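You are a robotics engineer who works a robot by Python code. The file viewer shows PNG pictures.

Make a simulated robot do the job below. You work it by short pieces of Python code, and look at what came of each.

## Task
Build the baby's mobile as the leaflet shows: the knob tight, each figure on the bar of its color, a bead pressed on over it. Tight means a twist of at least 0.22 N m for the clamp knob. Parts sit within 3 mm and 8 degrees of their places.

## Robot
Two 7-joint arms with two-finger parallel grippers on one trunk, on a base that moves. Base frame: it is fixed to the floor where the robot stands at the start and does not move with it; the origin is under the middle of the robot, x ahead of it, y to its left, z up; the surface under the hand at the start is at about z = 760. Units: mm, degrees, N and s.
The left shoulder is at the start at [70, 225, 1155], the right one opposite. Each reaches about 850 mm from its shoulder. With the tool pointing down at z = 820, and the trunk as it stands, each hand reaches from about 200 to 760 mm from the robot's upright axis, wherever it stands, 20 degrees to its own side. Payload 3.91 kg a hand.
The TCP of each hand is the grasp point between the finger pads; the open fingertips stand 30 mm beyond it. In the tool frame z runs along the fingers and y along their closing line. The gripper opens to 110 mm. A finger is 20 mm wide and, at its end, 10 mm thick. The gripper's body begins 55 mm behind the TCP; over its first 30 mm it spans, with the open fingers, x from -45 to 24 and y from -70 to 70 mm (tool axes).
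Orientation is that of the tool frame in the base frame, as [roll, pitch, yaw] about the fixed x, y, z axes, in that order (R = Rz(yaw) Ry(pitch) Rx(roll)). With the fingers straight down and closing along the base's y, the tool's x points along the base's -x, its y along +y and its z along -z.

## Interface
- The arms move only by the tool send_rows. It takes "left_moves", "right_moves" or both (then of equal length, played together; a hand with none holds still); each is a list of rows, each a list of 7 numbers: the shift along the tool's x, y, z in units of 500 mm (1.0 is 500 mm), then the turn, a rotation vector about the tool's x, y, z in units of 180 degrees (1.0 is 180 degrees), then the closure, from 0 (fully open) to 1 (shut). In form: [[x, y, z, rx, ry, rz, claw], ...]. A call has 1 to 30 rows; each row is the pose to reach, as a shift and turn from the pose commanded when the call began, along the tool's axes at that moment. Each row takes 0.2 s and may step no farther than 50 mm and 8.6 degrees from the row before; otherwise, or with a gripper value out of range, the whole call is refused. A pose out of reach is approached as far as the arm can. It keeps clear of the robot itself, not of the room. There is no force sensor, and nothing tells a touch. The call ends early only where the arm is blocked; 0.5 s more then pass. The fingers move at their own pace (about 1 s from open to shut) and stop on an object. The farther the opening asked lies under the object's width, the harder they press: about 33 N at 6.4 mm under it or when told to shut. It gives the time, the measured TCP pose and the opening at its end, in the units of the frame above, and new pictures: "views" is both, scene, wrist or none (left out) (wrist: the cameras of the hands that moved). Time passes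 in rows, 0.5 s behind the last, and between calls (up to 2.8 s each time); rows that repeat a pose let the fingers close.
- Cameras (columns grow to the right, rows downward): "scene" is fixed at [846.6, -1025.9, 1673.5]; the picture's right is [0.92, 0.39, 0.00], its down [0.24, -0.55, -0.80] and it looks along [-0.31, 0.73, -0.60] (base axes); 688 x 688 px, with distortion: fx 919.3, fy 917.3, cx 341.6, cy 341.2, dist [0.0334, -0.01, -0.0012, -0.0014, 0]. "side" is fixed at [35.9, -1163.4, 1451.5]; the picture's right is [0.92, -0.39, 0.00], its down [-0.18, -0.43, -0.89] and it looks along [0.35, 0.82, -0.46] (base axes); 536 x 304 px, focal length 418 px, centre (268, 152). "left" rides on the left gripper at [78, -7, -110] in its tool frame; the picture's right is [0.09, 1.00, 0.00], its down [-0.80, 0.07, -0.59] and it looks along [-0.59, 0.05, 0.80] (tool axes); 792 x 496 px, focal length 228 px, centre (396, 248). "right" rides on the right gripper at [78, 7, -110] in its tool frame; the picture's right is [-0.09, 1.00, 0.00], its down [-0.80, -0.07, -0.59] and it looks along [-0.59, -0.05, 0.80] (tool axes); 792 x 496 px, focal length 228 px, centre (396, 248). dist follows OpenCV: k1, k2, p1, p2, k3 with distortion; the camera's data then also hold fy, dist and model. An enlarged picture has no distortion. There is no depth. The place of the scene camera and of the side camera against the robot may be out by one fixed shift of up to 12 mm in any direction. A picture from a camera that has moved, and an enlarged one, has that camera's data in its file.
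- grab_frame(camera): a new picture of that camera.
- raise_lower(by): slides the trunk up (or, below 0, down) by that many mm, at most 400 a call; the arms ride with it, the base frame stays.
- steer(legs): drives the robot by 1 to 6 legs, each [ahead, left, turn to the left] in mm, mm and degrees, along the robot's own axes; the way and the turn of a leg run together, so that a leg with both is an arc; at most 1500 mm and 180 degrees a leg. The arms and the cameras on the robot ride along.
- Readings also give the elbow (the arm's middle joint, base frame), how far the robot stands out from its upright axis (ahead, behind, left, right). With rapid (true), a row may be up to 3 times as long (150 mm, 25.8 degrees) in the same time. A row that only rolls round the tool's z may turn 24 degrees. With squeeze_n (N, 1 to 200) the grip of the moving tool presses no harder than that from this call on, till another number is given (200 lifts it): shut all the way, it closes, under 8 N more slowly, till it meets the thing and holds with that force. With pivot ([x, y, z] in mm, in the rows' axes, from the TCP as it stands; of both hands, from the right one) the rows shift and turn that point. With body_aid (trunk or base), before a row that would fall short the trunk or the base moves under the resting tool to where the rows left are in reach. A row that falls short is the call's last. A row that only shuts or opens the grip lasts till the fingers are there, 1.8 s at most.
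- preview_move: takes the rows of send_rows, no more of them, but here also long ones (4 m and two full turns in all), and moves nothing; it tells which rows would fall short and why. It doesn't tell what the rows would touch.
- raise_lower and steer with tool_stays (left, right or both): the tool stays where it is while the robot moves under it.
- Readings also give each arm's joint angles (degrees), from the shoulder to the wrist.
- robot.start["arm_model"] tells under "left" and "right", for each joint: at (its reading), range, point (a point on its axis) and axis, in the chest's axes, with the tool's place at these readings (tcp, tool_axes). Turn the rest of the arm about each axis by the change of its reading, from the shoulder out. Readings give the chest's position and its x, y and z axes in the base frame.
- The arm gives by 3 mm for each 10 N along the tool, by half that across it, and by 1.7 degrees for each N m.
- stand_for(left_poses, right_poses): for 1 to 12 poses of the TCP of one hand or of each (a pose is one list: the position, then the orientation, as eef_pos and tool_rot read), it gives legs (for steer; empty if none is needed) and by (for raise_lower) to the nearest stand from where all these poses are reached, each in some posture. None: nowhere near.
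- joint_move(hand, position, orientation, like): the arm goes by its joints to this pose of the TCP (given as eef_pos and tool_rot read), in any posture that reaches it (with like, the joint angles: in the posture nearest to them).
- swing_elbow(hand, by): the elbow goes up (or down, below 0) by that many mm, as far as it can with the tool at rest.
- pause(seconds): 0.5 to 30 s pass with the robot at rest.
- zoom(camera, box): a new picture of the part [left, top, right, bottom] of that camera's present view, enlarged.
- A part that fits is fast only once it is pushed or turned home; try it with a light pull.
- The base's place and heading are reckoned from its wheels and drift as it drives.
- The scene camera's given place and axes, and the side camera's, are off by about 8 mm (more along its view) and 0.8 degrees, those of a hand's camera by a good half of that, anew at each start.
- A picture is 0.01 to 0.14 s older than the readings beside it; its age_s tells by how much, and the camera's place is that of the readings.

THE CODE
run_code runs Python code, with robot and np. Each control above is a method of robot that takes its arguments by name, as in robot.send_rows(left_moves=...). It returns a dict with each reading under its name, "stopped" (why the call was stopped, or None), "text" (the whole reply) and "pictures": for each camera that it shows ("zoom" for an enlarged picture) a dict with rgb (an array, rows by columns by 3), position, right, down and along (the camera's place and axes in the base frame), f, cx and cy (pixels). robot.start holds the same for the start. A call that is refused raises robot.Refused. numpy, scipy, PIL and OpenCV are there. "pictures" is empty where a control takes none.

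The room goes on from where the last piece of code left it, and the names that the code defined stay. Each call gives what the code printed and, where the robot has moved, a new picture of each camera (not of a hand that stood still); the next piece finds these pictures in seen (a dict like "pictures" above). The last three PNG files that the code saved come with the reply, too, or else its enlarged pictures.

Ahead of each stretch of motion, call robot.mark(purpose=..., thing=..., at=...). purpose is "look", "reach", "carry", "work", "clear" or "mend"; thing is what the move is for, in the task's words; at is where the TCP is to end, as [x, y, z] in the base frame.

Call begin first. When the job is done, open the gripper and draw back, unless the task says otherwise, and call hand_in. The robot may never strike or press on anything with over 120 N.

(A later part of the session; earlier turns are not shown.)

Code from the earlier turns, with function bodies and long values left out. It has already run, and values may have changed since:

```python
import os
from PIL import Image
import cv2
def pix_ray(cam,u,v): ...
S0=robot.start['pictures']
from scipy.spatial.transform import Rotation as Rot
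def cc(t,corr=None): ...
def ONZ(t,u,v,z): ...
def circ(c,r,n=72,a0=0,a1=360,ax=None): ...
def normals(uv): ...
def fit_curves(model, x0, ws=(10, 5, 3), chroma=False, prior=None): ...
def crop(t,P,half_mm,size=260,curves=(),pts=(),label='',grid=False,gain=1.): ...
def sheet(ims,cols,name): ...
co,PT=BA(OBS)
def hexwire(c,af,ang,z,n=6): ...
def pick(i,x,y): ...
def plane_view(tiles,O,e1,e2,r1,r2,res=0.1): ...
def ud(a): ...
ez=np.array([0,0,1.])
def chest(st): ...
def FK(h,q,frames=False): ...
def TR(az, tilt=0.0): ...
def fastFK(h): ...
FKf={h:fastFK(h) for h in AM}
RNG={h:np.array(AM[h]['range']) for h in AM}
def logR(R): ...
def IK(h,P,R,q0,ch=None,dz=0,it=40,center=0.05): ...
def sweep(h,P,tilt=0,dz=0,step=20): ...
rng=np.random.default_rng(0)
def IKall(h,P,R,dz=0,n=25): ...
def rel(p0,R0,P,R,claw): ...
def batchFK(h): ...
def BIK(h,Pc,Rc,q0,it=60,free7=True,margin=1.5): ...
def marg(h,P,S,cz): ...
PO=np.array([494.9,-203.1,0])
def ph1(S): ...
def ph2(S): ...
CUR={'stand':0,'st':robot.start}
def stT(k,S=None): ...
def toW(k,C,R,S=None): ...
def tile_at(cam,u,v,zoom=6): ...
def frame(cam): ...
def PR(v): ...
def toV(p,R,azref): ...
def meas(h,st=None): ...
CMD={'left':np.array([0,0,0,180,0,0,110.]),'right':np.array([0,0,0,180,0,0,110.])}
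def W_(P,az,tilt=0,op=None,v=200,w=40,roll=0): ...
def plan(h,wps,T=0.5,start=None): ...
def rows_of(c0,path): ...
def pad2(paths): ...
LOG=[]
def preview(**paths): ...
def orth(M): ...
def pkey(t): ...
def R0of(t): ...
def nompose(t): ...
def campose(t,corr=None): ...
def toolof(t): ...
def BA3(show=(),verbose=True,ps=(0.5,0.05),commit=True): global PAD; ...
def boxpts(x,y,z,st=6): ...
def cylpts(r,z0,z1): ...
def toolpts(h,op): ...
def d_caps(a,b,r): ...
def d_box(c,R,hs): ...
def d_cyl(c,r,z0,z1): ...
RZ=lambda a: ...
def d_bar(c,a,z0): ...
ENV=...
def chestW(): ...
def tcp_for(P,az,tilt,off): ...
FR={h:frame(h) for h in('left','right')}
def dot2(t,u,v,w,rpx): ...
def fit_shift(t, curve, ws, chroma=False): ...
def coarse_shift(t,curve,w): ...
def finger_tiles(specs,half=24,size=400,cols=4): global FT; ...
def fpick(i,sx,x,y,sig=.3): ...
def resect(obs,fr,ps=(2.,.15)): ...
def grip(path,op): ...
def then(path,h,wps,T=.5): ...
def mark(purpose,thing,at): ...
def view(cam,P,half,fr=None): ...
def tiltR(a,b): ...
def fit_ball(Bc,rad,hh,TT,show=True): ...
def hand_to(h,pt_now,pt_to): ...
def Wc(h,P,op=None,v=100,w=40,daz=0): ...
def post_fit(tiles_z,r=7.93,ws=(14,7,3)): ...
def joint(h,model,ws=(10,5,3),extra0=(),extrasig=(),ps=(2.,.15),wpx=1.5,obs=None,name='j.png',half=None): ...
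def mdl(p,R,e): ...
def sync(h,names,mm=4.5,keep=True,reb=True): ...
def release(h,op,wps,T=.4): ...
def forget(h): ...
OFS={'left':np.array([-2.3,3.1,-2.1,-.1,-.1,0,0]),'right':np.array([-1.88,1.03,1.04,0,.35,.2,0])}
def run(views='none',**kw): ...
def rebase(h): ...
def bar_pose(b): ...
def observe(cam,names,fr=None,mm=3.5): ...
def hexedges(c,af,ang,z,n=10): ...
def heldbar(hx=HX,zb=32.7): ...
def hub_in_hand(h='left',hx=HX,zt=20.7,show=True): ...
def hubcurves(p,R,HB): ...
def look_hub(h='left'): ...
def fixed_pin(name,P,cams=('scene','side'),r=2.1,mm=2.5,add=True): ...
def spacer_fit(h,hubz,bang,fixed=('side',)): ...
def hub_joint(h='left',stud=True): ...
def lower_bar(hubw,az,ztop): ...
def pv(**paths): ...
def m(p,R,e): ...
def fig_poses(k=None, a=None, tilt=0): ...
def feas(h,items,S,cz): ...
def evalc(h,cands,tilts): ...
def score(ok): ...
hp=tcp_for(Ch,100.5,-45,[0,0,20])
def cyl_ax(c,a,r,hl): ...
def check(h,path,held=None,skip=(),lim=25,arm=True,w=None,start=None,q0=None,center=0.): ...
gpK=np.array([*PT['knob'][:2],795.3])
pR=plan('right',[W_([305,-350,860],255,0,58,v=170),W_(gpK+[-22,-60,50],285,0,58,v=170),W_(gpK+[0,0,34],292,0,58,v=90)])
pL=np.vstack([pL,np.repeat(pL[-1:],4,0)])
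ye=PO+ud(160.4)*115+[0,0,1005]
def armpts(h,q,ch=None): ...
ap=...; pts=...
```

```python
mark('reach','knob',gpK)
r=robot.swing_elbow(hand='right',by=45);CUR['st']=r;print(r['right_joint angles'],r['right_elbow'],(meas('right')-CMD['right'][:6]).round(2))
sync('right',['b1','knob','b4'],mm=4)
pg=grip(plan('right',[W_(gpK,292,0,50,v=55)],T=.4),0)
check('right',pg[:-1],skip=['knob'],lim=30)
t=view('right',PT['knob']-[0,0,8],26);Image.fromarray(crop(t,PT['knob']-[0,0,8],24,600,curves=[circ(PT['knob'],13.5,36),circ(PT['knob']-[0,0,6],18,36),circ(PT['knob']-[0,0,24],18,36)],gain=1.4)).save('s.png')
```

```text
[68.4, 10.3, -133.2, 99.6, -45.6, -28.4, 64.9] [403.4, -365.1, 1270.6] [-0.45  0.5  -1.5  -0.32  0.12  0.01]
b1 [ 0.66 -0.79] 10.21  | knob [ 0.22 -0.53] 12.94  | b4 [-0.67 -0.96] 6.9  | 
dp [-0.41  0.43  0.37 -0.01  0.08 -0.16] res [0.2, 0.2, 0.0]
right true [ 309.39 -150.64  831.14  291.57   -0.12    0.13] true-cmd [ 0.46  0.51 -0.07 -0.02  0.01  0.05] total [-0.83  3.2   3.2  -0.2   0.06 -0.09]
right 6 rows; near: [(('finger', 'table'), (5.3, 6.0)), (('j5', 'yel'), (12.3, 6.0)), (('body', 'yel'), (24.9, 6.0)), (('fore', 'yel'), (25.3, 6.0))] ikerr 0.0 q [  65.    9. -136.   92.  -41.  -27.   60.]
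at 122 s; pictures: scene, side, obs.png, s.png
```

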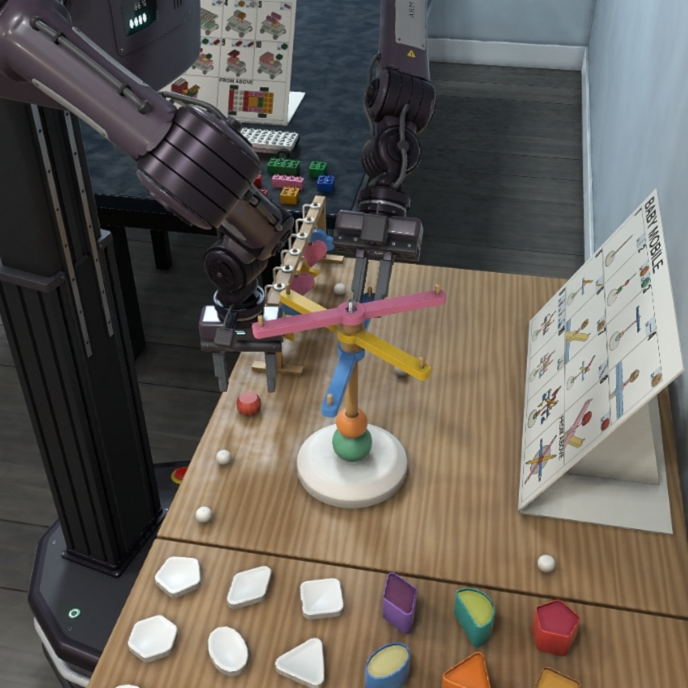

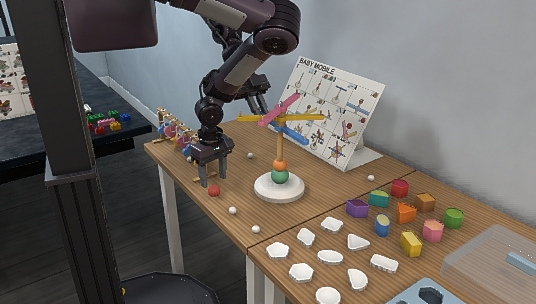

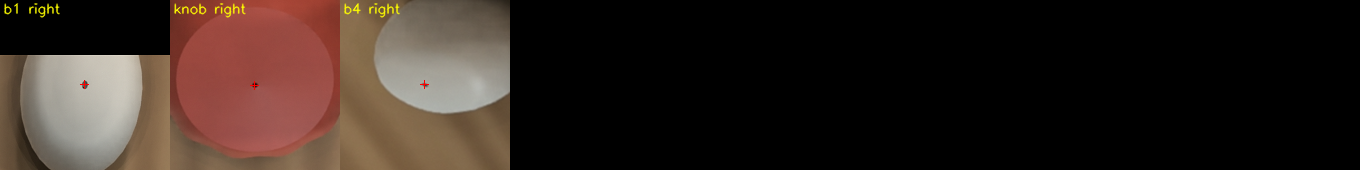

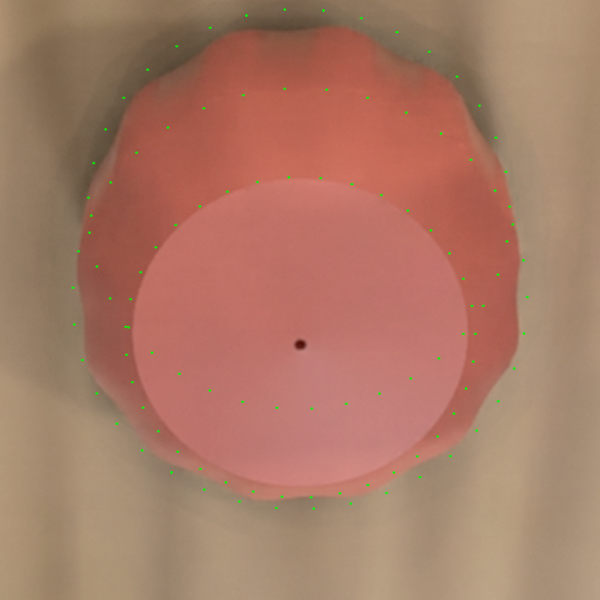

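```python
from scipy.spatial import cKDTree
def hand_env(h):
    v=CMD[h];P=np.concatenate(list(toolpts(h,CUR['st'][h+'_opening']).values()))@PR(v).T+v[:3]
    P=np.concatenate([P]+list(armpts(h,CUR['st'][h+'_joint angles'])[0].values()));T=cKDTree(P);return lambda Q:T.query(Q)[0]
ENV['other']=hand_env('left')
heldk=cylpts(18,11,35)
Kp=PO+[0,0,1083]
pc=plan('right',[W_(gpK+[-4,4,35],295,0,v=110),W_([292,-130,900],305,0,v=180),W_([292,-130,1030],335,0,v=200),W_([345,-150,1092],375,0,v=200,w=42),W_(Kp+[0,0,9],492,0,v=200,w=42),W_(Kp,500,0,v=50)],start=pg[-1])
check('right',np.vstack([pg,pc]),held=heldk,skip=['knob','table'],w=35,lim=35)
if pv(right=np.vstack([pg,pc])):
    ok=run(right=pg,squeeze_n=12)
    print(CUR['st']['right_opening'])
```

```text
right 37 rows; near: [(('held', 'post'), (11.7, 37.0)), (('j5', 'yel'), (12.3, 7.0)), (('finger', 'post'), (14.5, 37.0)), (('held', 'pink'), (19.0, 37.0)), (('finger', 'pink'), (24.0, 37.0)), (('body', 'yel'), (24.9, 7.0)), (('body', 'rail'), (25.1, 10.3)), (('fore', 'yel'), (25.3, 7.0)), (('body', 'leg0'), (27.0, 10.0)), (('held', 'spB'), (32.2, 37.0)), (('j6', 'yel'), (34.1, 3.0))] ikerr 0.0 q [ 121.   18. -138.  110.  -46.   16. -144.]
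preview 37 rows: right hand would fall short: row 27, 28, 29, 30 (row 27: joint 5, 7 at its end (1 is at the shoulder); short by 1.0 mm and 55.0 degrees; another posture of the arm reaches the last pose; with body_aid the robot looks for a place from which the rows are in reach)
at 122 s; pictures: scene, side
```

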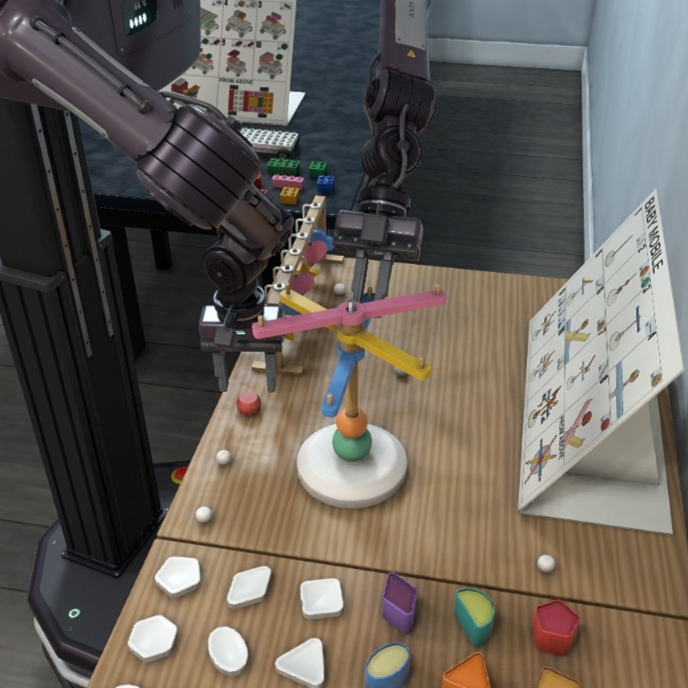

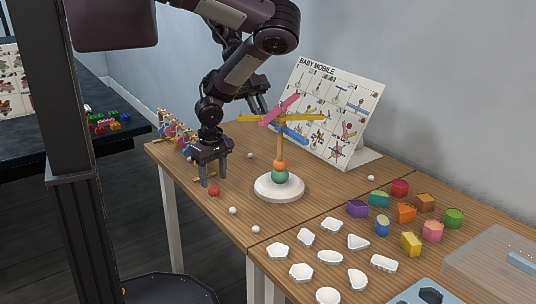

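```python
def rows_of(c0,path):
    R0=PR(c0);out=[];prev=np.zeros(3)
    for v in path:
        r=np.array(rel(c0[:3],R0,v[:3],PR(v),float(np.clip(1-v[6]/110,0,1))));w=r[3:6];n=np.linalg.norm(w)
        if n>1e-6: w=min((w*(n+2*k)/n for k in(-1,0,1)),key=lambda u:np.linalg.norm(u-prev))
        r[3:6]=w;prev=w;out.append([float(x) for x in r])
    return out
if pv(right=np.vstack([pg,pc])):
    ok=run(right=pg,squeeze_n=12)
    if ok and 31<CUR['st']['right_opening']<38:
        ENV.pop('knob');mark('carry','knob',Kp-[0,0,10]);run(right=pc)
        sync('right',['b1','b2','b3','b4','b5','b6','p280'],mm=5)
        p,R=toolof(FR['right']);kc=p+R@[0,0,11]
        sheet([crop(view(c,kc-[0,0,16],34),kc-[0,0,16],32,560,curves=[circ(kc,13.4,36),circ(kc-[0,0,24],17,36),circ(PT['stud'],2.9,12),circ(PO+[0,0,1027.7],16.95,36)],label=c,gain=1.2) for c in('right','scene','side')],3,'s.png')
```

```text
preview 37 rows: every row is in reach
right t 125.7 meas [ 307.77 -151.55  794.01  291.88   -0.     -0.2 ] err [-1.13  0.48 -1.29 -0.12 -0.   -0.2 ] op 35.5 q [58.0, 14.2, -126.4, 91.4, -45.6, -31.9, 52.6] cz 1395.4
right t 132.1 meas [ 494.68 -203.52 1080.79  500.08    0.1     0.3 ] err [-0.57  0.08 -2.21  0.08  0.1   0.3 ] op 0.0 q [114.7, 22.8, -129.9, 109.9, -55.1, 11.9, -147.4] cz 1394.5
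b1 [-1.83 -1.05] 11.18  | b2 [-2.   -1.09] 8.47  | b3 [-2.38 -0.59] 4.62  | b4 [-2.55  3.37] 2.52  | p280 [-3.27 -0.25] 0.35  | 
dp [ 2.49 -0.99 -2.59 -0.19  0.21 -0.37] res [5.3, 1.0, 14.2, 2.0, 1.4]
drop b3
dp [ 2.23 -0.24 -1.71 -0.04  0.26 -0.39] res [4.2, 3.2, 0.4, 0.7]
right true [ 494.45 -201.89 1082.01  500.64    0.03    0.34] true-cmd [-0.8   1.71 -0.99  0.64  0.03  0.34] total [-1.63  4.91  2.21  0.44  0.09  0.25]
at 132 s; pictures: scene, right, side, obs.png, s.png
```

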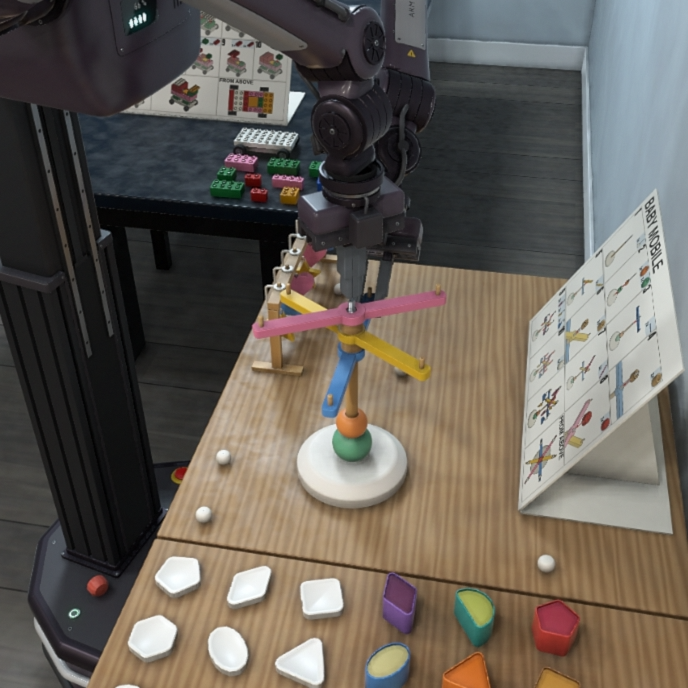

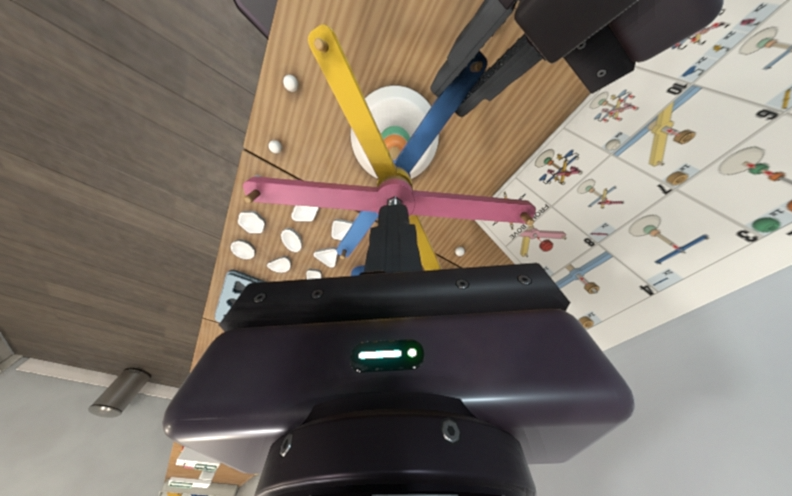

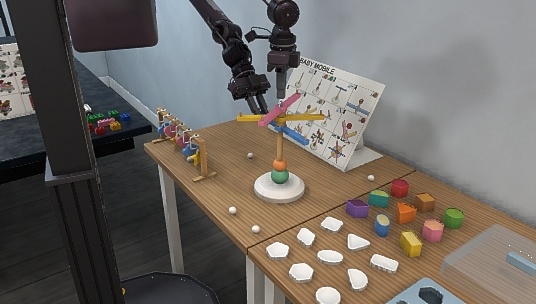

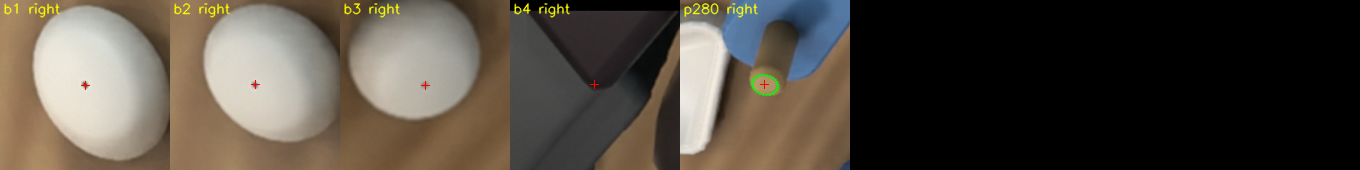

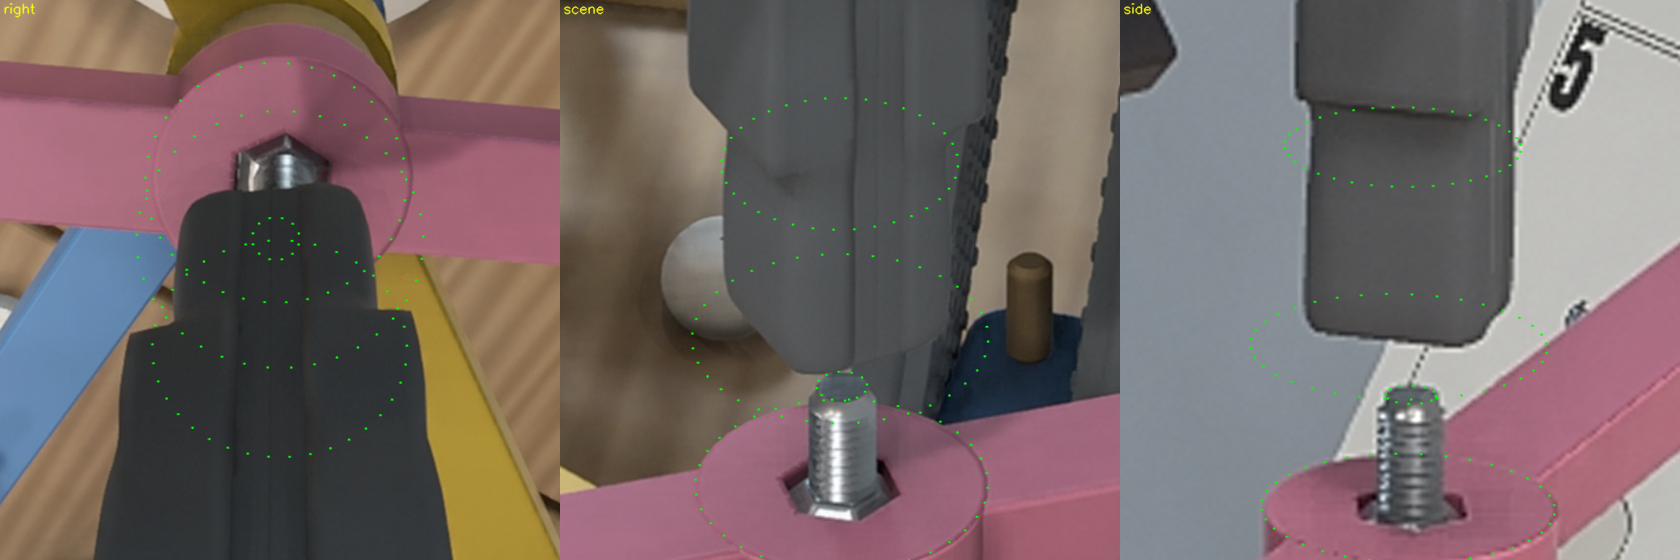

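```python
forget('right');sync('right',['b1','b2','b3','p280'],mm=5)
t1=tile_at('scene',97,585,6);t2=tile_at('scene',110,560,2.5)
print([ (r['clock'],r['right_opening']) for r,_,_ in LOG[-4:]])
f=frame('side');t3=tile_at('side',130,280,2.5)
sheet([t1['rgb'],t2['rgb']],2,'s.png');Image.fromarray(cv2.resize(t3['rgb'],None,fx=2,fy=2)).save('z.png')
for z in(200,230,260,290): print(z,ONZ(S0['scene'],97,585,z).round(0))
print(CUR['st']['text'])
```

```text
b1 [-1.83 -1.05] 11.08  | b2 [-2.   -1.09] 8.52  | b3 [-2.39 -0.59] 4.69  | p280 [-2.96 -0.11] 0.17  | 
dp [ 3.11 -0.82 -0.28 -0.19 -0.09 -0.18] res [1.0, 0.3, 0.7, 1.6]
right true [ 494.97 -202.33 1080.73  500.27   -0.11    0.51] true-cmd [ 0.52 -0.44 -1.28 -0.37 -0.14  0.17] total [-1.11  4.47  0.93  0.07 -0.05  0.42]
[(113.0, 53.4), (121.4, 57.7), (125.7, 35.5), (132.1, 0.0)]
200 [ -53. -181.  200.]
230 [ -34. -198.  230.]
260 [ -16. -216.  260.]
290 [   2. -233.  290.]
clock: 132.1
left_eef_pos: [475.6, -99.4, 980.3]
left_tool_rot: [179.9, 45.0, 100.3]
left_opening: 17.2
left_joint angles: [74.6, 41.3, -117.3, 105.5, -13.9, -2.1, 62.2]
left_elbow: [354.6, 307.1, 1322.4]
right_eef_pos: [495.1, -204.5, 1080.8]
right_tool_rot: [-179.7, -0.1, 140.1]
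right_opening: 0.0
right_joint angles: [114.7, 22.8, -129.9, 109.9, -55.1, 11.9, -147.4]
right_elbow: [393.6, -427.9, 1501.8]
right joints allow a turn about the tool's z of: [330.0, -30.0]
trunk travel left (down, up): [-890.0, 50.0]
robot x, y, heading: [61.9, -101.4, 0.1]
stands out: [489.0, 265.0, 487.0, 401.0]
chest position: [66.7, -100.2, 1394.5]
chest axes: [[1.0, -0.0005, -0.0043], [0.0005, 1.0, -0.0005], [0.0043, 0.0005, 1.0]]
at 132 s; pictures: obs.png, s.png, z.png
```

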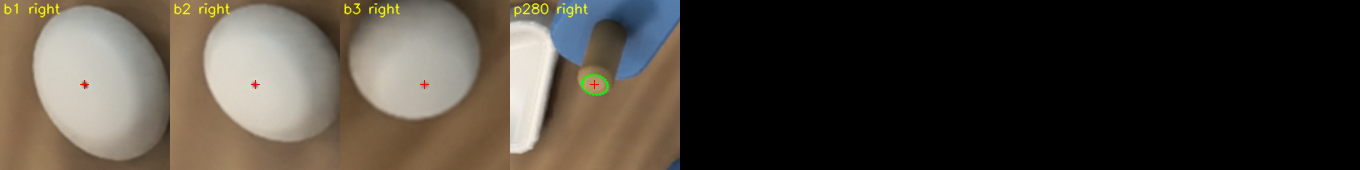

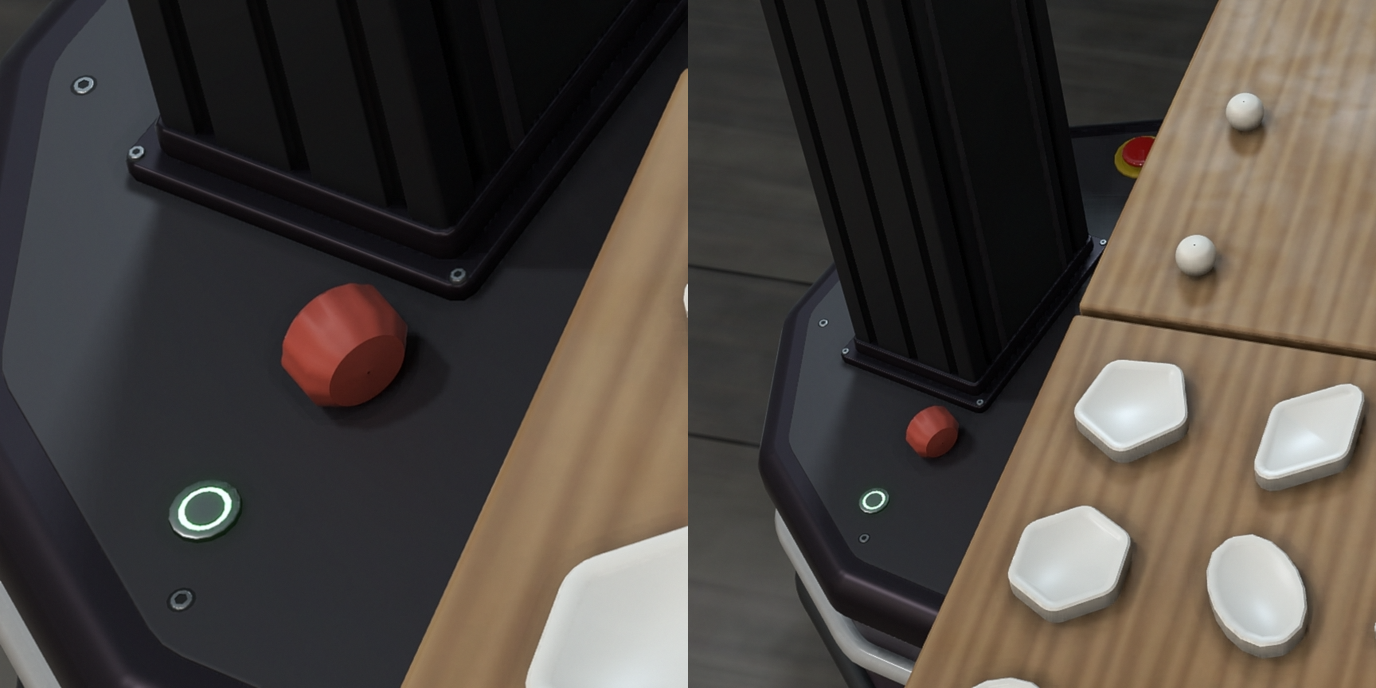

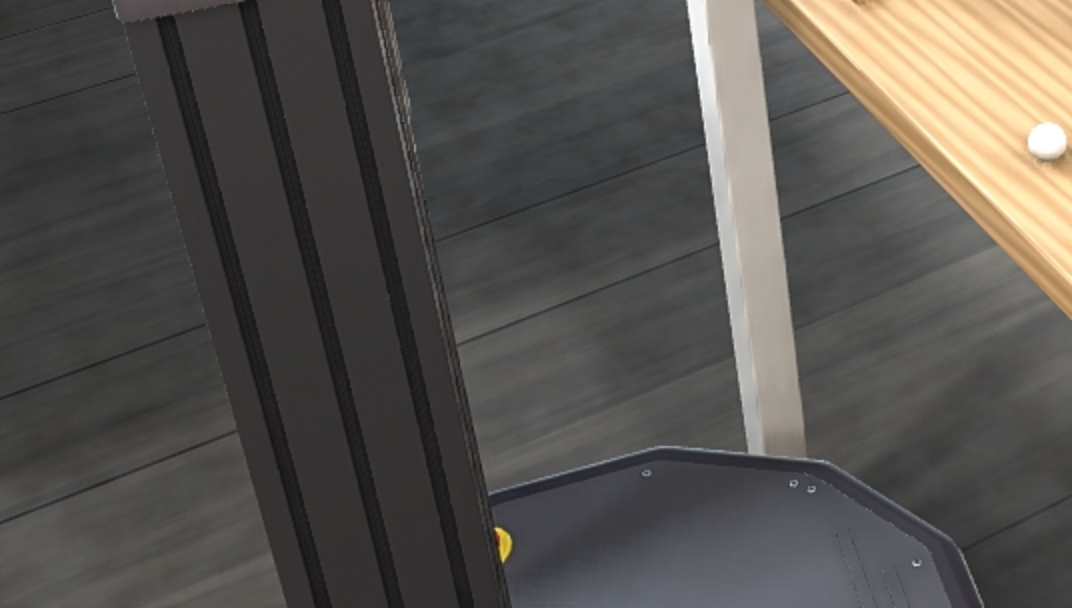

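```python
def toL(P):
    x,y,hd=CUR['st']['robot x, y, heading'];o=toW(CUR['stand'],np.array([x,y,0.]),np.eye(3))[0];o[2]=0;return (np.array(P)-o)@RZ(hd)
def fromL(P):
    x,y,hd=CUR['st']['robot x, y, heading'];o=toW(CUR['stand'],np.array([x,y,0.]),np.eye(3))[0];o[2]=0;return RZ(hd)@np.array(P,float)+o
for z in(200,230,260,290): print(z,[toL(ONZ(t2,u-688,v,z)).round(0).tolist() for u,v in((979,402),(1103,242),(845,351),(874,500),(823,323),(864,538))])
print(sorted(os.listdir('.'))[-12:],len(os.listdir('.')))
ts=tile_at('side',190,280,4);Image.fromarray(cv2.resize(ts['rgb'],None,fx=2,fy=2)).save('z.png')
```

```text
200 [[-95.0, -43.0, 200.0], [-94.0, 138.0, 200.0], [-224.0, -43.0, 200.0], [-116.0, -152.0, 200.0], [-258.0, -26.0, 200.0], [-102.0, -182.0, 200.0]]
230 [[-77.0, -61.0, 230.0], [-76.0, 116.0, 230.0], [-203.0, -61.0, 230.0], [-97.0, -167.0, 230.0], [-237.0, -45.0, 230.0], [-84.0, -197.0, 230.0]]
260 [[-59.0, -79.0, 260.0], [-58.0, 95.0, 260.0], [-183.0, -79.0, 260.0], [-79.0, -183.0, 260.0], [-216.0, -63.0, 260.0], [-66.0, -213.0, 260.0]]
290 [[-41.0, -97.0, 290.0], [-40.0, 73.0, 290.0], [-162.0, -97.0, 290.0], [-61.0, -199.0, 290.0], [-194.0, -81.0, 290.0], [-48.0, -228.0, 290.0]]
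['l1.png', 'leafA.png', 'leafB.png', 'now.json', 'obs.png', 'pics', 'printed.txt', 's.png', 'z.png', 'z1.png', 'z2.png', 'z3.png'] 20
at 132 s; pictures: z.png
```

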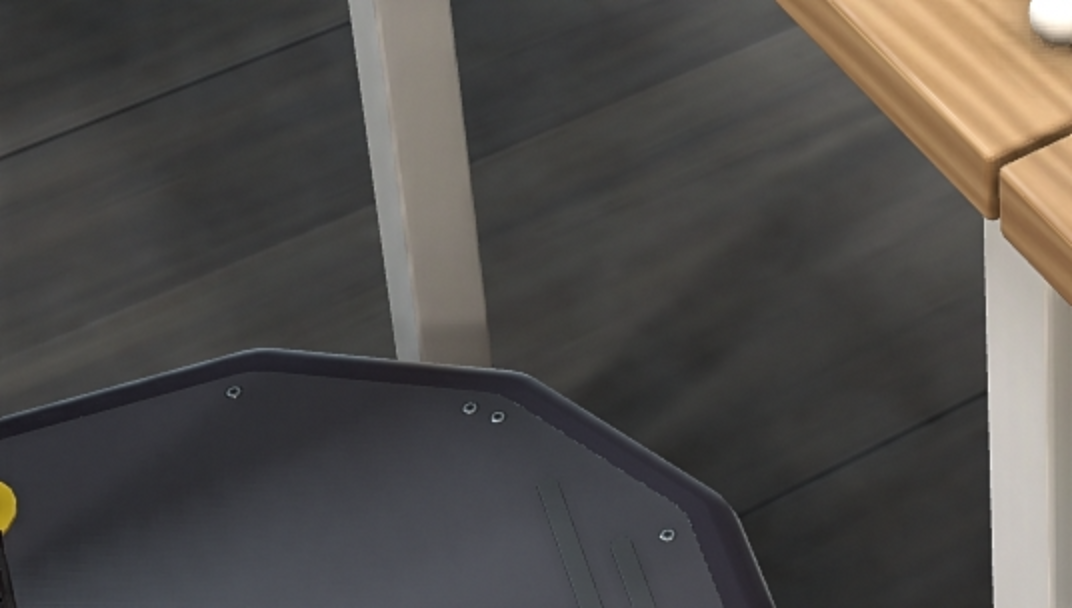

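```python
def axR(az,el):
    n=np.array([np.cos(np.radians(el))*np.cos(np.radians(az)),np.cos(np.radians(el))*np.sin(np.radians(az)),np.sin(np.radians(el))]);e1=np.cross(ez,n);e1/=np.linalg.norm(e1);return n,e1,np.cross(n,e1)
def kmodel(x,t=t1,z=279.):
    n,e1,e2=axR(x[2],x[3]);c=np.array([x[0],x[1],z]);return [(t,circ(c,13.4,60,ax=(e1,e2)))]
c=ONZ(t1,367,369,279)
x,e,_=fit_curves(kmodel,[*c[:2],-35,0],ws=(8,4,2));print(x,e)
n,e1,e2=axR(x[2],x[3]);KT=np.array([x[0],x[1],279.]);print('top centre local',toL(KT),'mid',toL(KT-n*14))
Image.fromarray(crop(t1,KT-n*12,36,700,curves=[circ(KT,13.4,40,ax=(e1,e2)),circ(KT-n*6,17.7,40,ax=(e1,e2)),circ(KT-n*24,17.3,40,ax=(e1,e2))],gain=1.6)).save('s.png')
print([toL(ONZ(ts,u/2,v/2,258)).round(0).tolist() for u,v in((0,417),(262,348),(525,373),(728,500),(775,607))])
print('leg',[ONZ(ts,u/2,v/2,z).round(0).tolist() for u,v,z in((418,358,150),(418,358,0))],'FRleg',[ONZ(ts,u/2,v/2,z).round(0).tolist() for u,v,z in((1000,230,730),)])
print(os.listdir('pics')[-5:],len(os.listdir('pics')))
```

```text
[   9.54523114 -232.41131111  -23.04581392   -1.88104116] 0.2206457917385715
top centre local [ -52.10726673 -132.07792877  279.        ] mid [ -64.97343467 -126.5778794   279.4595425 ]
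[[-54.0, 250.0, 258.0], [70.0, 247.0, 258.0], [185.0, 180.0, 258.0], [252.0, 63.0, 258.0], [253.0, -6.0, 258.0]]
leg [[214.0, 226.0, 150.0], [234.0, 386.0, 0.0]] FRleg [[316.0, -409.0, 730.0]]
['031_zoom.png', '545_zoom.json', '542_zoom.png', '564_zoom.json', '123_zoom.png'] 1352
at 132 s; pictures: s.png
```

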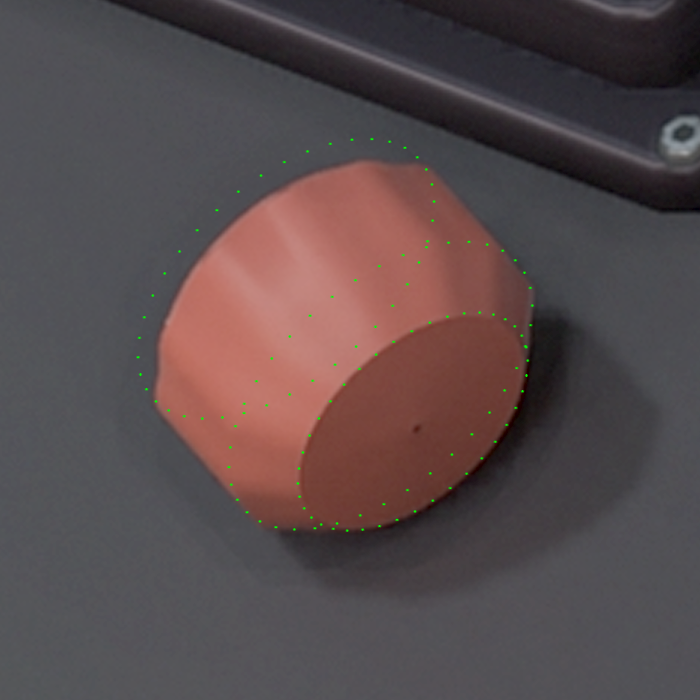

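```python
KM=KT-n*13.5;KAZ=x[2]+180;print(KM,KAZ)
ch=chestW()
for cz in(1000,920,850,780):
    P=tcp_for(KM,KAZ,50,[0,0,24]);Pc=np.tile(ch[1].T@(P-[ch[0][0],ch[0][1],cz]),(60,1));Rc=np.tile(ch[1].T@TR(KAZ,50),(60,1,1))
    q,e=BIK('right',Pc,Rc,rng.uniform(*RNG['right'].T,size=(60,7)),it=80,free7=False)
    s=q[e<1];s=s[np.argsort(s[:,2])];print(cz,len(s))
    for qq in s[::max(1,len(s)//6)]: print('   ',qq.round(0),'elbow',FKf['right'](qq)[2][3].round(0))
c0=CMD['right']-OFS['right']
for tilt,dz in((50,60),(50,25),(50,12),(50,6),(50,0),(35,4),(60,4)):
    P=tcp_for(KM+[0,0,dz],KAZ,tilt,[0,0,24]);v=np.array([*P,KAZ+360,tilt,0,50.])
    print(tilt,dz,robot.preview_move(right_moves=rows_of(c0,[v-OFS['right']]))['text'])
```

```text
[  -2.87066847 -227.12935385  279.44313027] 156.9541860786974
1000 25
    [  4.  25. -83.  53. -54.  -4. 124.] elbow [  89. -332. -279.]
    [  1.  24. -75.  52. -57.  -9. 119.] elbow [  76. -330. -280.]
    [ -3.  23. -65.  50. -60. -15. 114.] elbow [  59. -326. -282.]
    [-29.  -4.   9.  57. -41. -73.  47.] elbow [ -63. -208. -270.]
    [-29. -18.  18.  61.  24. -77. -19.] elbow [ -55. -137. -261.]
    [  24.  -21.  131.   53.   53.   -2. -117.] elbow [ 171. -129. -264.]
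    [  24.  -21.  131.   53.   53.   -2. -117.] elbow [ 171. -129. -264.]
920 22
    [  2.  39. -79.  81. -58. -12. 135.] elbow [  77. -399. -244.]
    [  0.  39. -77.  81. -59. -14. 134.] elbow [  72. -398. -245.]
    [ -8.  37. -63.  79. -65. -20. 129.] elbow [  39. -390. -249.]
    [-40. -18.   4.  82.  53. -89. -40.] elbow [-103. -132. -230.]
    [-43. -18.   5.  85.  40. -89. -28.] elbow [-113. -135. -224.]
    [-46. -17.   9.  88.   6. -90.   1.] elbow [-126. -139. -215.]
    [168. 145. 123.  79. -67. -23. 126.] elbow [  26. -385. -251.]
    [168. 145. 123.  79. -67. -23. 126.] elbow [  26. -385. -251.]
850 31
    [  5.  49. -83. 100. -59. -14. 146.] elbow [  88. -437. -211.]
    [ -2.  48. -74. 100. -63. -17. 144.] elbow [  65. -434. -215.]
    [ -9.  46. -64.  99. -67. -21. 141.] elbow [  41. -428. -219.]
    [ -52.   -9.   -9.  101.   55. -100.  -31.] elbow [-154. -176. -199.]
    [-55. -14.  -2. 104.  29. -98. -13.] elbow [-162. -153. -182.]
    [167. 135. 122.  98. -70. -23. 139.] elbow [  26. -424. -221.]
    [167. 135. 122.  98. -70. -23. 139.] elbow [  26. -424. -221.]
780 24
    [ 11.  57. -88. 117. -60. -16. 157.] elbow [ 101. -464. -178.]
    [  1.  56. -76. 116. -65. -18. 154.] elbow [  74. -462. -183.]
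    [ -3.  55. -71. 116. -67. -19. 153.] elbow [  64. -460. -186.]
    [ -58.    4.  -20.  117.   62. -109.  -24.] elbow [-179. -239. -173.]
    [ -62.   -3.  -14.  119.   46. -106.  -16.] elbow [-190. -206. -157.]
    [166. 128. 123. 115. -74. -23. 151.] elbow [  29. -451. -193.]
50 60 right hand would fall short: row 1 (row 1: joint 3, 7 at its end (1 is at the shoulder); short by 412.0 mm and 25.0 degrees; the last pose is in reach with the trunk moved by -350.0 mm; with body_aid the robot looks for a place from which the rows are in reach)
50 25 right hand would fall short: row 1 (row 1: joint 3, 7 at its end (1 is at the shoulder); short by 439.0 mm and 26.0 degrees; the last pose is in reach with the trunk moved by -350.0 mm; with body_aid the robot looks for a place from which the rows are in reach)
50 12 right hand would fall short: row 1 (row 1: joint 3, 7 at its end (1 is at the shoulder); short by 445.0 mm and 26.0 degrees; the last pose is in reach with the trunk moved by -400.0 mm; with body_aid the robot looks for a place from which the rows are in reach)
50 6 right hand would fall short: row 1 (row 1: joint 3, 7 at its end (1 is at the shoulder); short by 456.0 mm and 26.0 degrees; the last pose is in reach with the trunk moved by -400.0 mm; with body_aid the robot looks for a place from which the rows are in reach)
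50 0 right hand would fall short: row 1 (row 1: joint 3, 7 at its end (1 is at the shoulder); short by 460.0 mm and 27.0 degrees; the last pose is in reach with the trunk moved by -400.0 mm; with body_aid the robot looks for a place from which the rows are in reach)
35 4 right hand would fall short: row 1 (row 1: joint 3, 7 at its end (1 is at the shoulder); short by 435.0 mm and 18.0 degrees; the last pose is in reach with the trunk moved by -350.0 mm; with body_aid the robot looks for a place from which the rows are in reach)
60 4 right hand would fall short: row 1 (row 1: joint 3, 7 at its end (1 is at the shoulder); short by 471.0 mm and 32.0 degrees; the last pose is in reach with the trunk moved by -400.0 mm; with body_aid the robot looks for a place from which the rows are in reach)
at 132 s; pictures: scene, side
```

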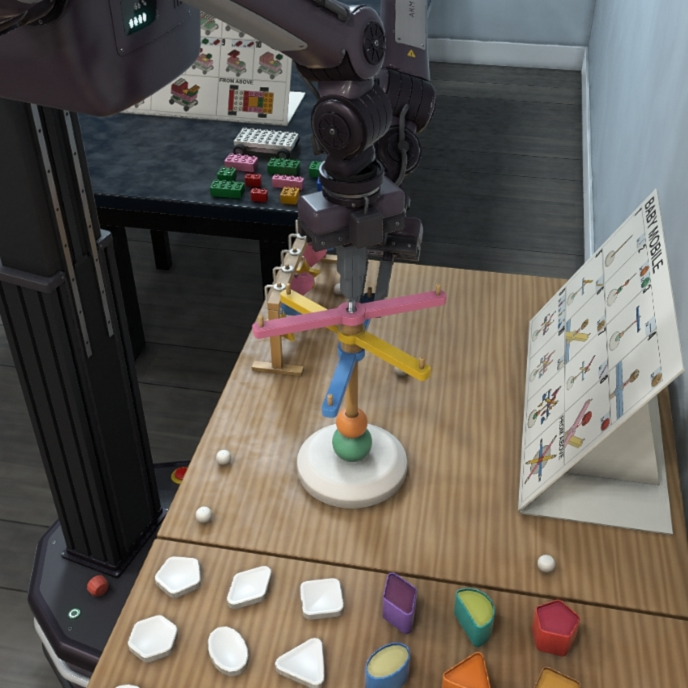

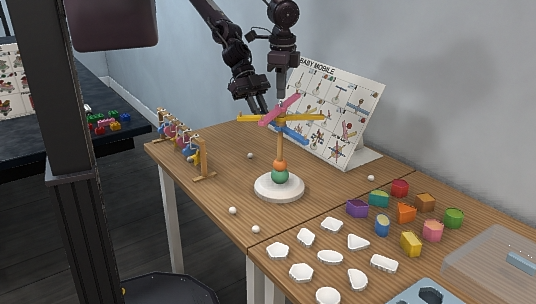

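```python
def on_y(t,u,v,y): o,d=pix_ray(cc(t),u,v);return o+d*(y-o[1])/d[1]
print('chest pts',[toL(on_y(S0['side'],u,v,-100-150)).round(0).tolist() for u,v in((75,50),(150,48),(157,40),(157,5))],[toL(on_y(S0['scene'],u,v,-250)).round(0).tolist() for u,v in((120,113),(20,100))])
ENV.pop('other',None)
tE=ud(12.6);tF=ud(102.6)
ENV['table']=d_box(np.array([320,-410,745.])+tE*325+tF*(-110),RZ(12.6),np.array([325,790,15]))
ENV['legFR']=d_box(np.array([320,-410,365.])+tE*32,RZ(12.6),np.array([25,55,365]))
ENV['legFL']=d_box(np.array([170,252,365.])+tE*32-tF*32,RZ(12.6),np.array([25,25,365]))
def self_env():
    hd=CUR['st']['robot x, y, heading'][2]
    ENV['column']=d_box(fromL([-115,0,800]),RZ(hd),np.array([66,84,540]));ENV['plate']=d_cyl(fromL([0,0,0]),272,0,262)
self_env()
ch=chestW();zt=TR(100.5,-45)[:,2];Lp=hp-zt*60
q=np.array(CUR['st']['left_joint angles'])
for dz in range(0,-501,-50):
    q,e=IK('left',Lp,TR(100.5,-45),q,ch=ch,dz=dz,it=20,center=.02);ap,pts=armpts('left',q,(ch[0]+[0,0,dz],ch[1]))
    print(dz,q.round(0),round(e,1),pts[3].round(0),min((round(float(f(P).min())),n,k) for n,P in ap.items() for k,f in ENV.items()))
DZ=-420
gK=tcp_for(KT-n*11.5,KAZ,50,[0,0,24]);zk=TR(KAZ,50)[:,2];preK=gK-zk*55+[0,0,25];hang=preK-[0,0,DZ]
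pR=plan('right',[W_(PO+[-10,-15,1110],470,0,50,v=120,w=100),W_([330,-380,1090],330,0,v=220,w=100),W_([150,-430,950],220,15,v=220,w=100),W_(hang+[30,-70,20],165,42,v=200,w=60),W_(hang,KAZ,50,52,v=120,w=40)])
q=check('right',pR,lim=60,w=10);pv(right=pR);print(hang,gK)
```

```text
chest pts [[-41.0, -150.0, 1235.0], [103.0, -150.0, 1226.0], [120.0, -150.0, 1241.0], [128.0, -150.0, 1311.0]] [[179.0, -150.0, 1252.0], [43.0, -150.0, 1244.0]]
0 [  76.   53. -111.  114.  -22.    0.   60.] 0.0 [ 323.  355. 1339.] (203, 'j6', 'blue')
-50 [  77.   57. -104.  119.  -30.    0.   64.] 0.0 [ 311.  367. 1300.] (203, 'j6', 'blue')
-100 [ 80.  59. -97. 124. -37.   2.  70.] 0.0 [ 303.  374. 1262.] (203, 'j6', 'blue')
-150 [ 84.  60. -90. 127. -44.   5.  76.] 0.0 [ 300.  378. 1226.] (203, 'j6', 'blue')
-200 [ 89.  61. -85. 129. -49.  10.  83.] 0.0 [ 299.  378. 1192.] (203, 'j6', 'blue')
-250 [ 94.  60. -80. 129. -54.  15.  89.] 0.0 [ 301.  377. 1159.] (196, 'upper', 'rail')
-300 [100.  59. -76. 127. -57.  21.  94.] 0.0 [ 304.  373. 1128.] (153, 'upper', 'figs')
-350 [106.  57. -74. 124. -61.  27.  97.] 0.0 [ 307.  367. 1100.] (110, 'upper', 'figs')
-400 [113.  54. -73. 119. -64.  33.  99.] 0.0 [ 309.  358. 1075.] (68, 'upper', 'figs')
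-450 [121.  51. -74. 113. -66.  39. 100.] 0.0 [ 307.  347. 1054.] (29, 'upper', 'figs')
-500 [129.  47. -77. 105. -69.  45.  99.] 0.0 [ 301.  334. 1036.] (-2, 'upper', 'figs')
right 26 rows; near: [(('finger', 'post'), (8.7, 0.0)), (('finger', 'pink'), (21.6, 0.0)), (('finger', 'spB'), (34.6, 0.0)), (('finger', 'column'), (36.9, 26.0)), (('finger', 'yel'), (49.6, 0.0))] ikerr 15.2 q [-15.  32. -42.  77. -78. -30. 123.]
preview 26 rows: right hand would fall short: row 11, 12, 13, 14, 15, 16 (row 11: joint 4, 5 at its end (1 is at the shoulder); short by 12.0 mm and 7.0 degrees; another posture of the arm reaches the last pose; with body_aid the robot looks for a place from which the rows are in reach)
[  54.65646137 -251.6024771   775.1577025 ] [  15.88651768 -235.1090137   294.80438397]
at 132 s; pictures: scene, side
```

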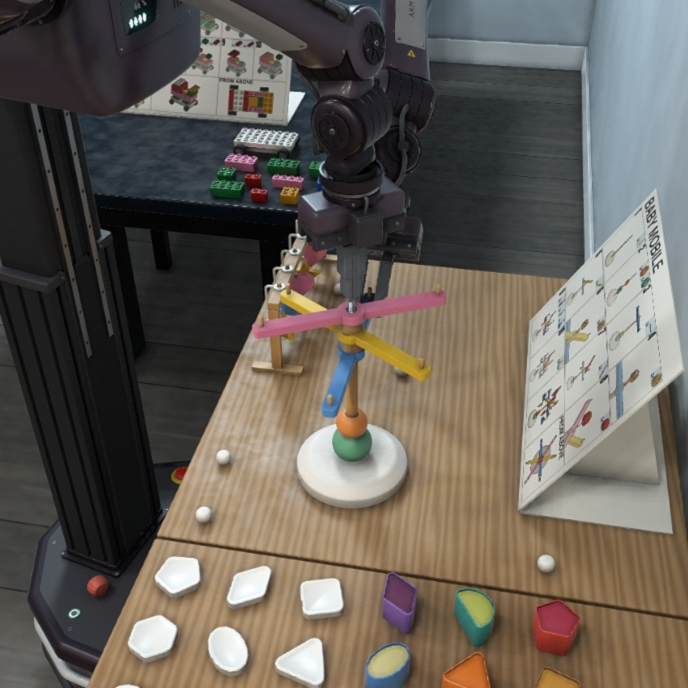

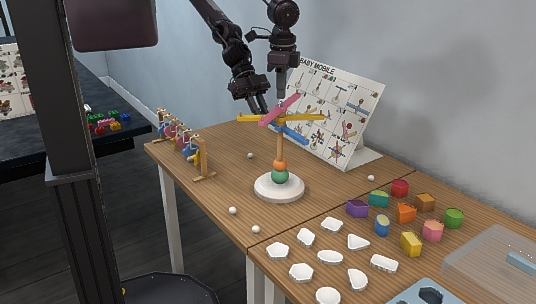

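```python
DZ=-390;hang=preK-[0,0,DZ]
pR=plan('right',[W_(PO+[-5,-15,1105],490,0,50,v=120,w=90),W_([420,-380,1080],400,0,v=220,w=100),W_([290,-480,930],290,0,v=220,w=100),W_([160,-420,830],200,15,v=220,w=100),W_(hang+[30,-60,15],162,42,v=200,w=60),W_(hang,KAZ,50,52,v=120,w=40)])
q=check('right',pR,lim=70,w=10);pv(right=pR)
print(np.max(np.degrees([Rot.from_matrix(PR(a).T@PR(b)).magnitude() for a,b in zip(pR,pR[1:])])))
p0=release('left',40,[W_(hp-zt*50,100.5,-45,v=110),W_(hp-zt*70+[0,0,45],100.5,-45,v=130)]);Lq=check('left',p0,skip=['column','plate'],lim=15)
for dz in(-200,-300,-390):
    Lq,e=IK('left',p0[-1,:3],TR(100.5,-45),Lq,ch=ch,dz=dz,it=25,center=0);ap,pts=armpts('left',Lq,(ch[0]+[0,0,dz],ch[1]))
    print(dz,Lq.round(0),round(e,1),pts[3].round(0),min((round(float(f(P).min())),n,k) for n,P in ap.items() for k,f in ENV.items()))
# the right arm as it rides down
ap,pts=armpts('right',q);print(pts.round(0))
for dz in(-100,-200,-300,-390): print(dz,sorted((round(float(f(P+[0,0,dz]).min())),n,k) for n,P in ap.items() for k,f in ENV.items())[:3])
```

```text
right 27 rows; near: [(('finger', 'post'), (8.7, 0.0)), (('finger', 'pink'), (21.6, 0.0)), (('finger', 'spB'), (34.6, 0.0)), (('finger', 'column'), (36.9, 27.0)), (('finger', 'yel'), (49.6, 0.0)), (('finger', 'spA'), (62.6, 0.0)), (('finger', 'toys'), (62.7, 16.0))] ikerr 0.0 q [  30.   33. -120.   77.  -39.   10.  152.]
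preview 27 rows: every row is in reach
19.321133076593146
left 8 rows; near: [(('finger', 'blue'), (-1.5, 0.0))] ikerr 0.0 q [  87.   56. -115.  120.  -24.    2.   67.]
-200 [ 112.   62. -100.  130.  -44.   19.   91.] 0.0 [ 284.  382. 1250.] (245, 'j6', 'blue')
-300 [122.  59. -92. 125. -51.  31. 100.] 0.0 [ 280.  375. 1183.] (172, 'upper', 'figs')
-390 [130.  54. -87. 115. -57.  42. 102.] 0.0 [ 280.  359. 1129.] (94, 'upper', 'figs')
[[ 135. -253. 1395.]
 [ 135. -323. 1395.]
 [ 173. -373. 1330.]
 [ 258. -473. 1165.]
 [ 239. -322.  924.]
 [ 192. -309.  867.]
 [ 153. -292.  832.]]
-100 [(36, 'j5', 'table'), (48, 'j6', 'table'), (64, 'fore', 'table')]
-200 [(20, 'j5', 'table'), (21, 'fore', 'table'), (29, 'j5', 'legFR')]
-300 [(13, 'elbow', 'toys'), (17, 'fore', 'toys'), (28, 'fore', 'table')]
-390 [(-24, 'elbow', 'toys'), (-4, 'elbow', 'table'), (7, 'elbow', 'legFR')]
at 132 s; pictures: scene, side
```

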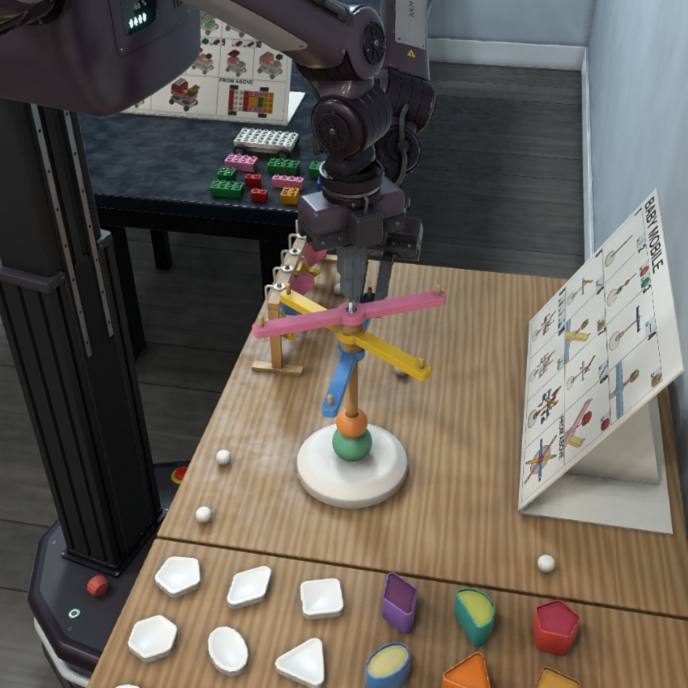

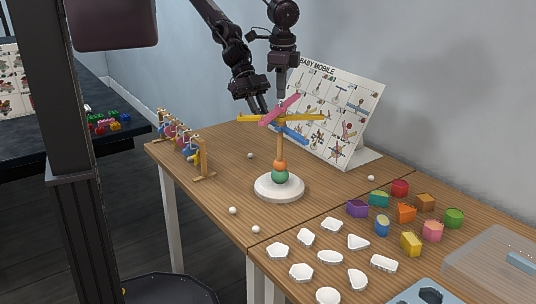

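```python
mark('mend','knob (fetch it from the base, where it fell)',gK)
if pv(left=p0,right=pR):
    run(left=p0,right=pR,rapid=True,squeeze_n=200)
    ap,pts=armpts('right',CUR['st']['right_joint angles']);print(pts.round(0))
    for dz in(-100,-200,-300,-390): print(dz,sorted((round(float(f(P+[-130,0,dz]).min())),n,k) for n,P in ap.items() for k,f in ENV.items() if k not in('column','plate'))[:3])
```

```text
preview 27 rows: every row is in reach
left t 138.1 meas [ 466.13  -48.71 1075.9   100.39  -45.      0.11] err [-0.75  1.86  1.56 -0.11  0.    0.11] op 40.0 q [88.6, 56.5, -116.5, 120.6, -23.8, 2.3, 66.9] cz 1394.6
right t 138.1 meas [  53.94 -253.36  747.23  156.68   50.11   -0.2 ] err [-0.72 -1.76  2.07 -0.27  0.11 -0.2 ] op 51.6 q [23.0, 36.3, -107.7, 76.2, -46.4, 5.3, 145.1] cz 1394.6
[[ 131. -253. 1395.]
 [ 131. -323. 1395.]
 [ 160. -376. 1328.]
 [ 225. -486. 1160.]
 [ 236. -329.  922.]
 [ 186. -311.  869.]
 [ 148. -294.  834.]]
-100 [(155, 'j5', 'table'), (171, 'fore', 'table'), (178, 'j5', 'legFR')]
-200 [(152, 'j5', 'table'), (155, 'fore', 'table'), (163, 'j5', 'legFR')]
-300 [(141, 'elbow', 'toys'), (163, 'j5', 'legFR'), (170, 'fore', 'legFR')]
-390 [(141, 'elbow', 'toys'), (161, 'elbow', 'table'), (163, 'j5', 'legFR')]
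at 138 s; pictures: scene, right, left, side
```

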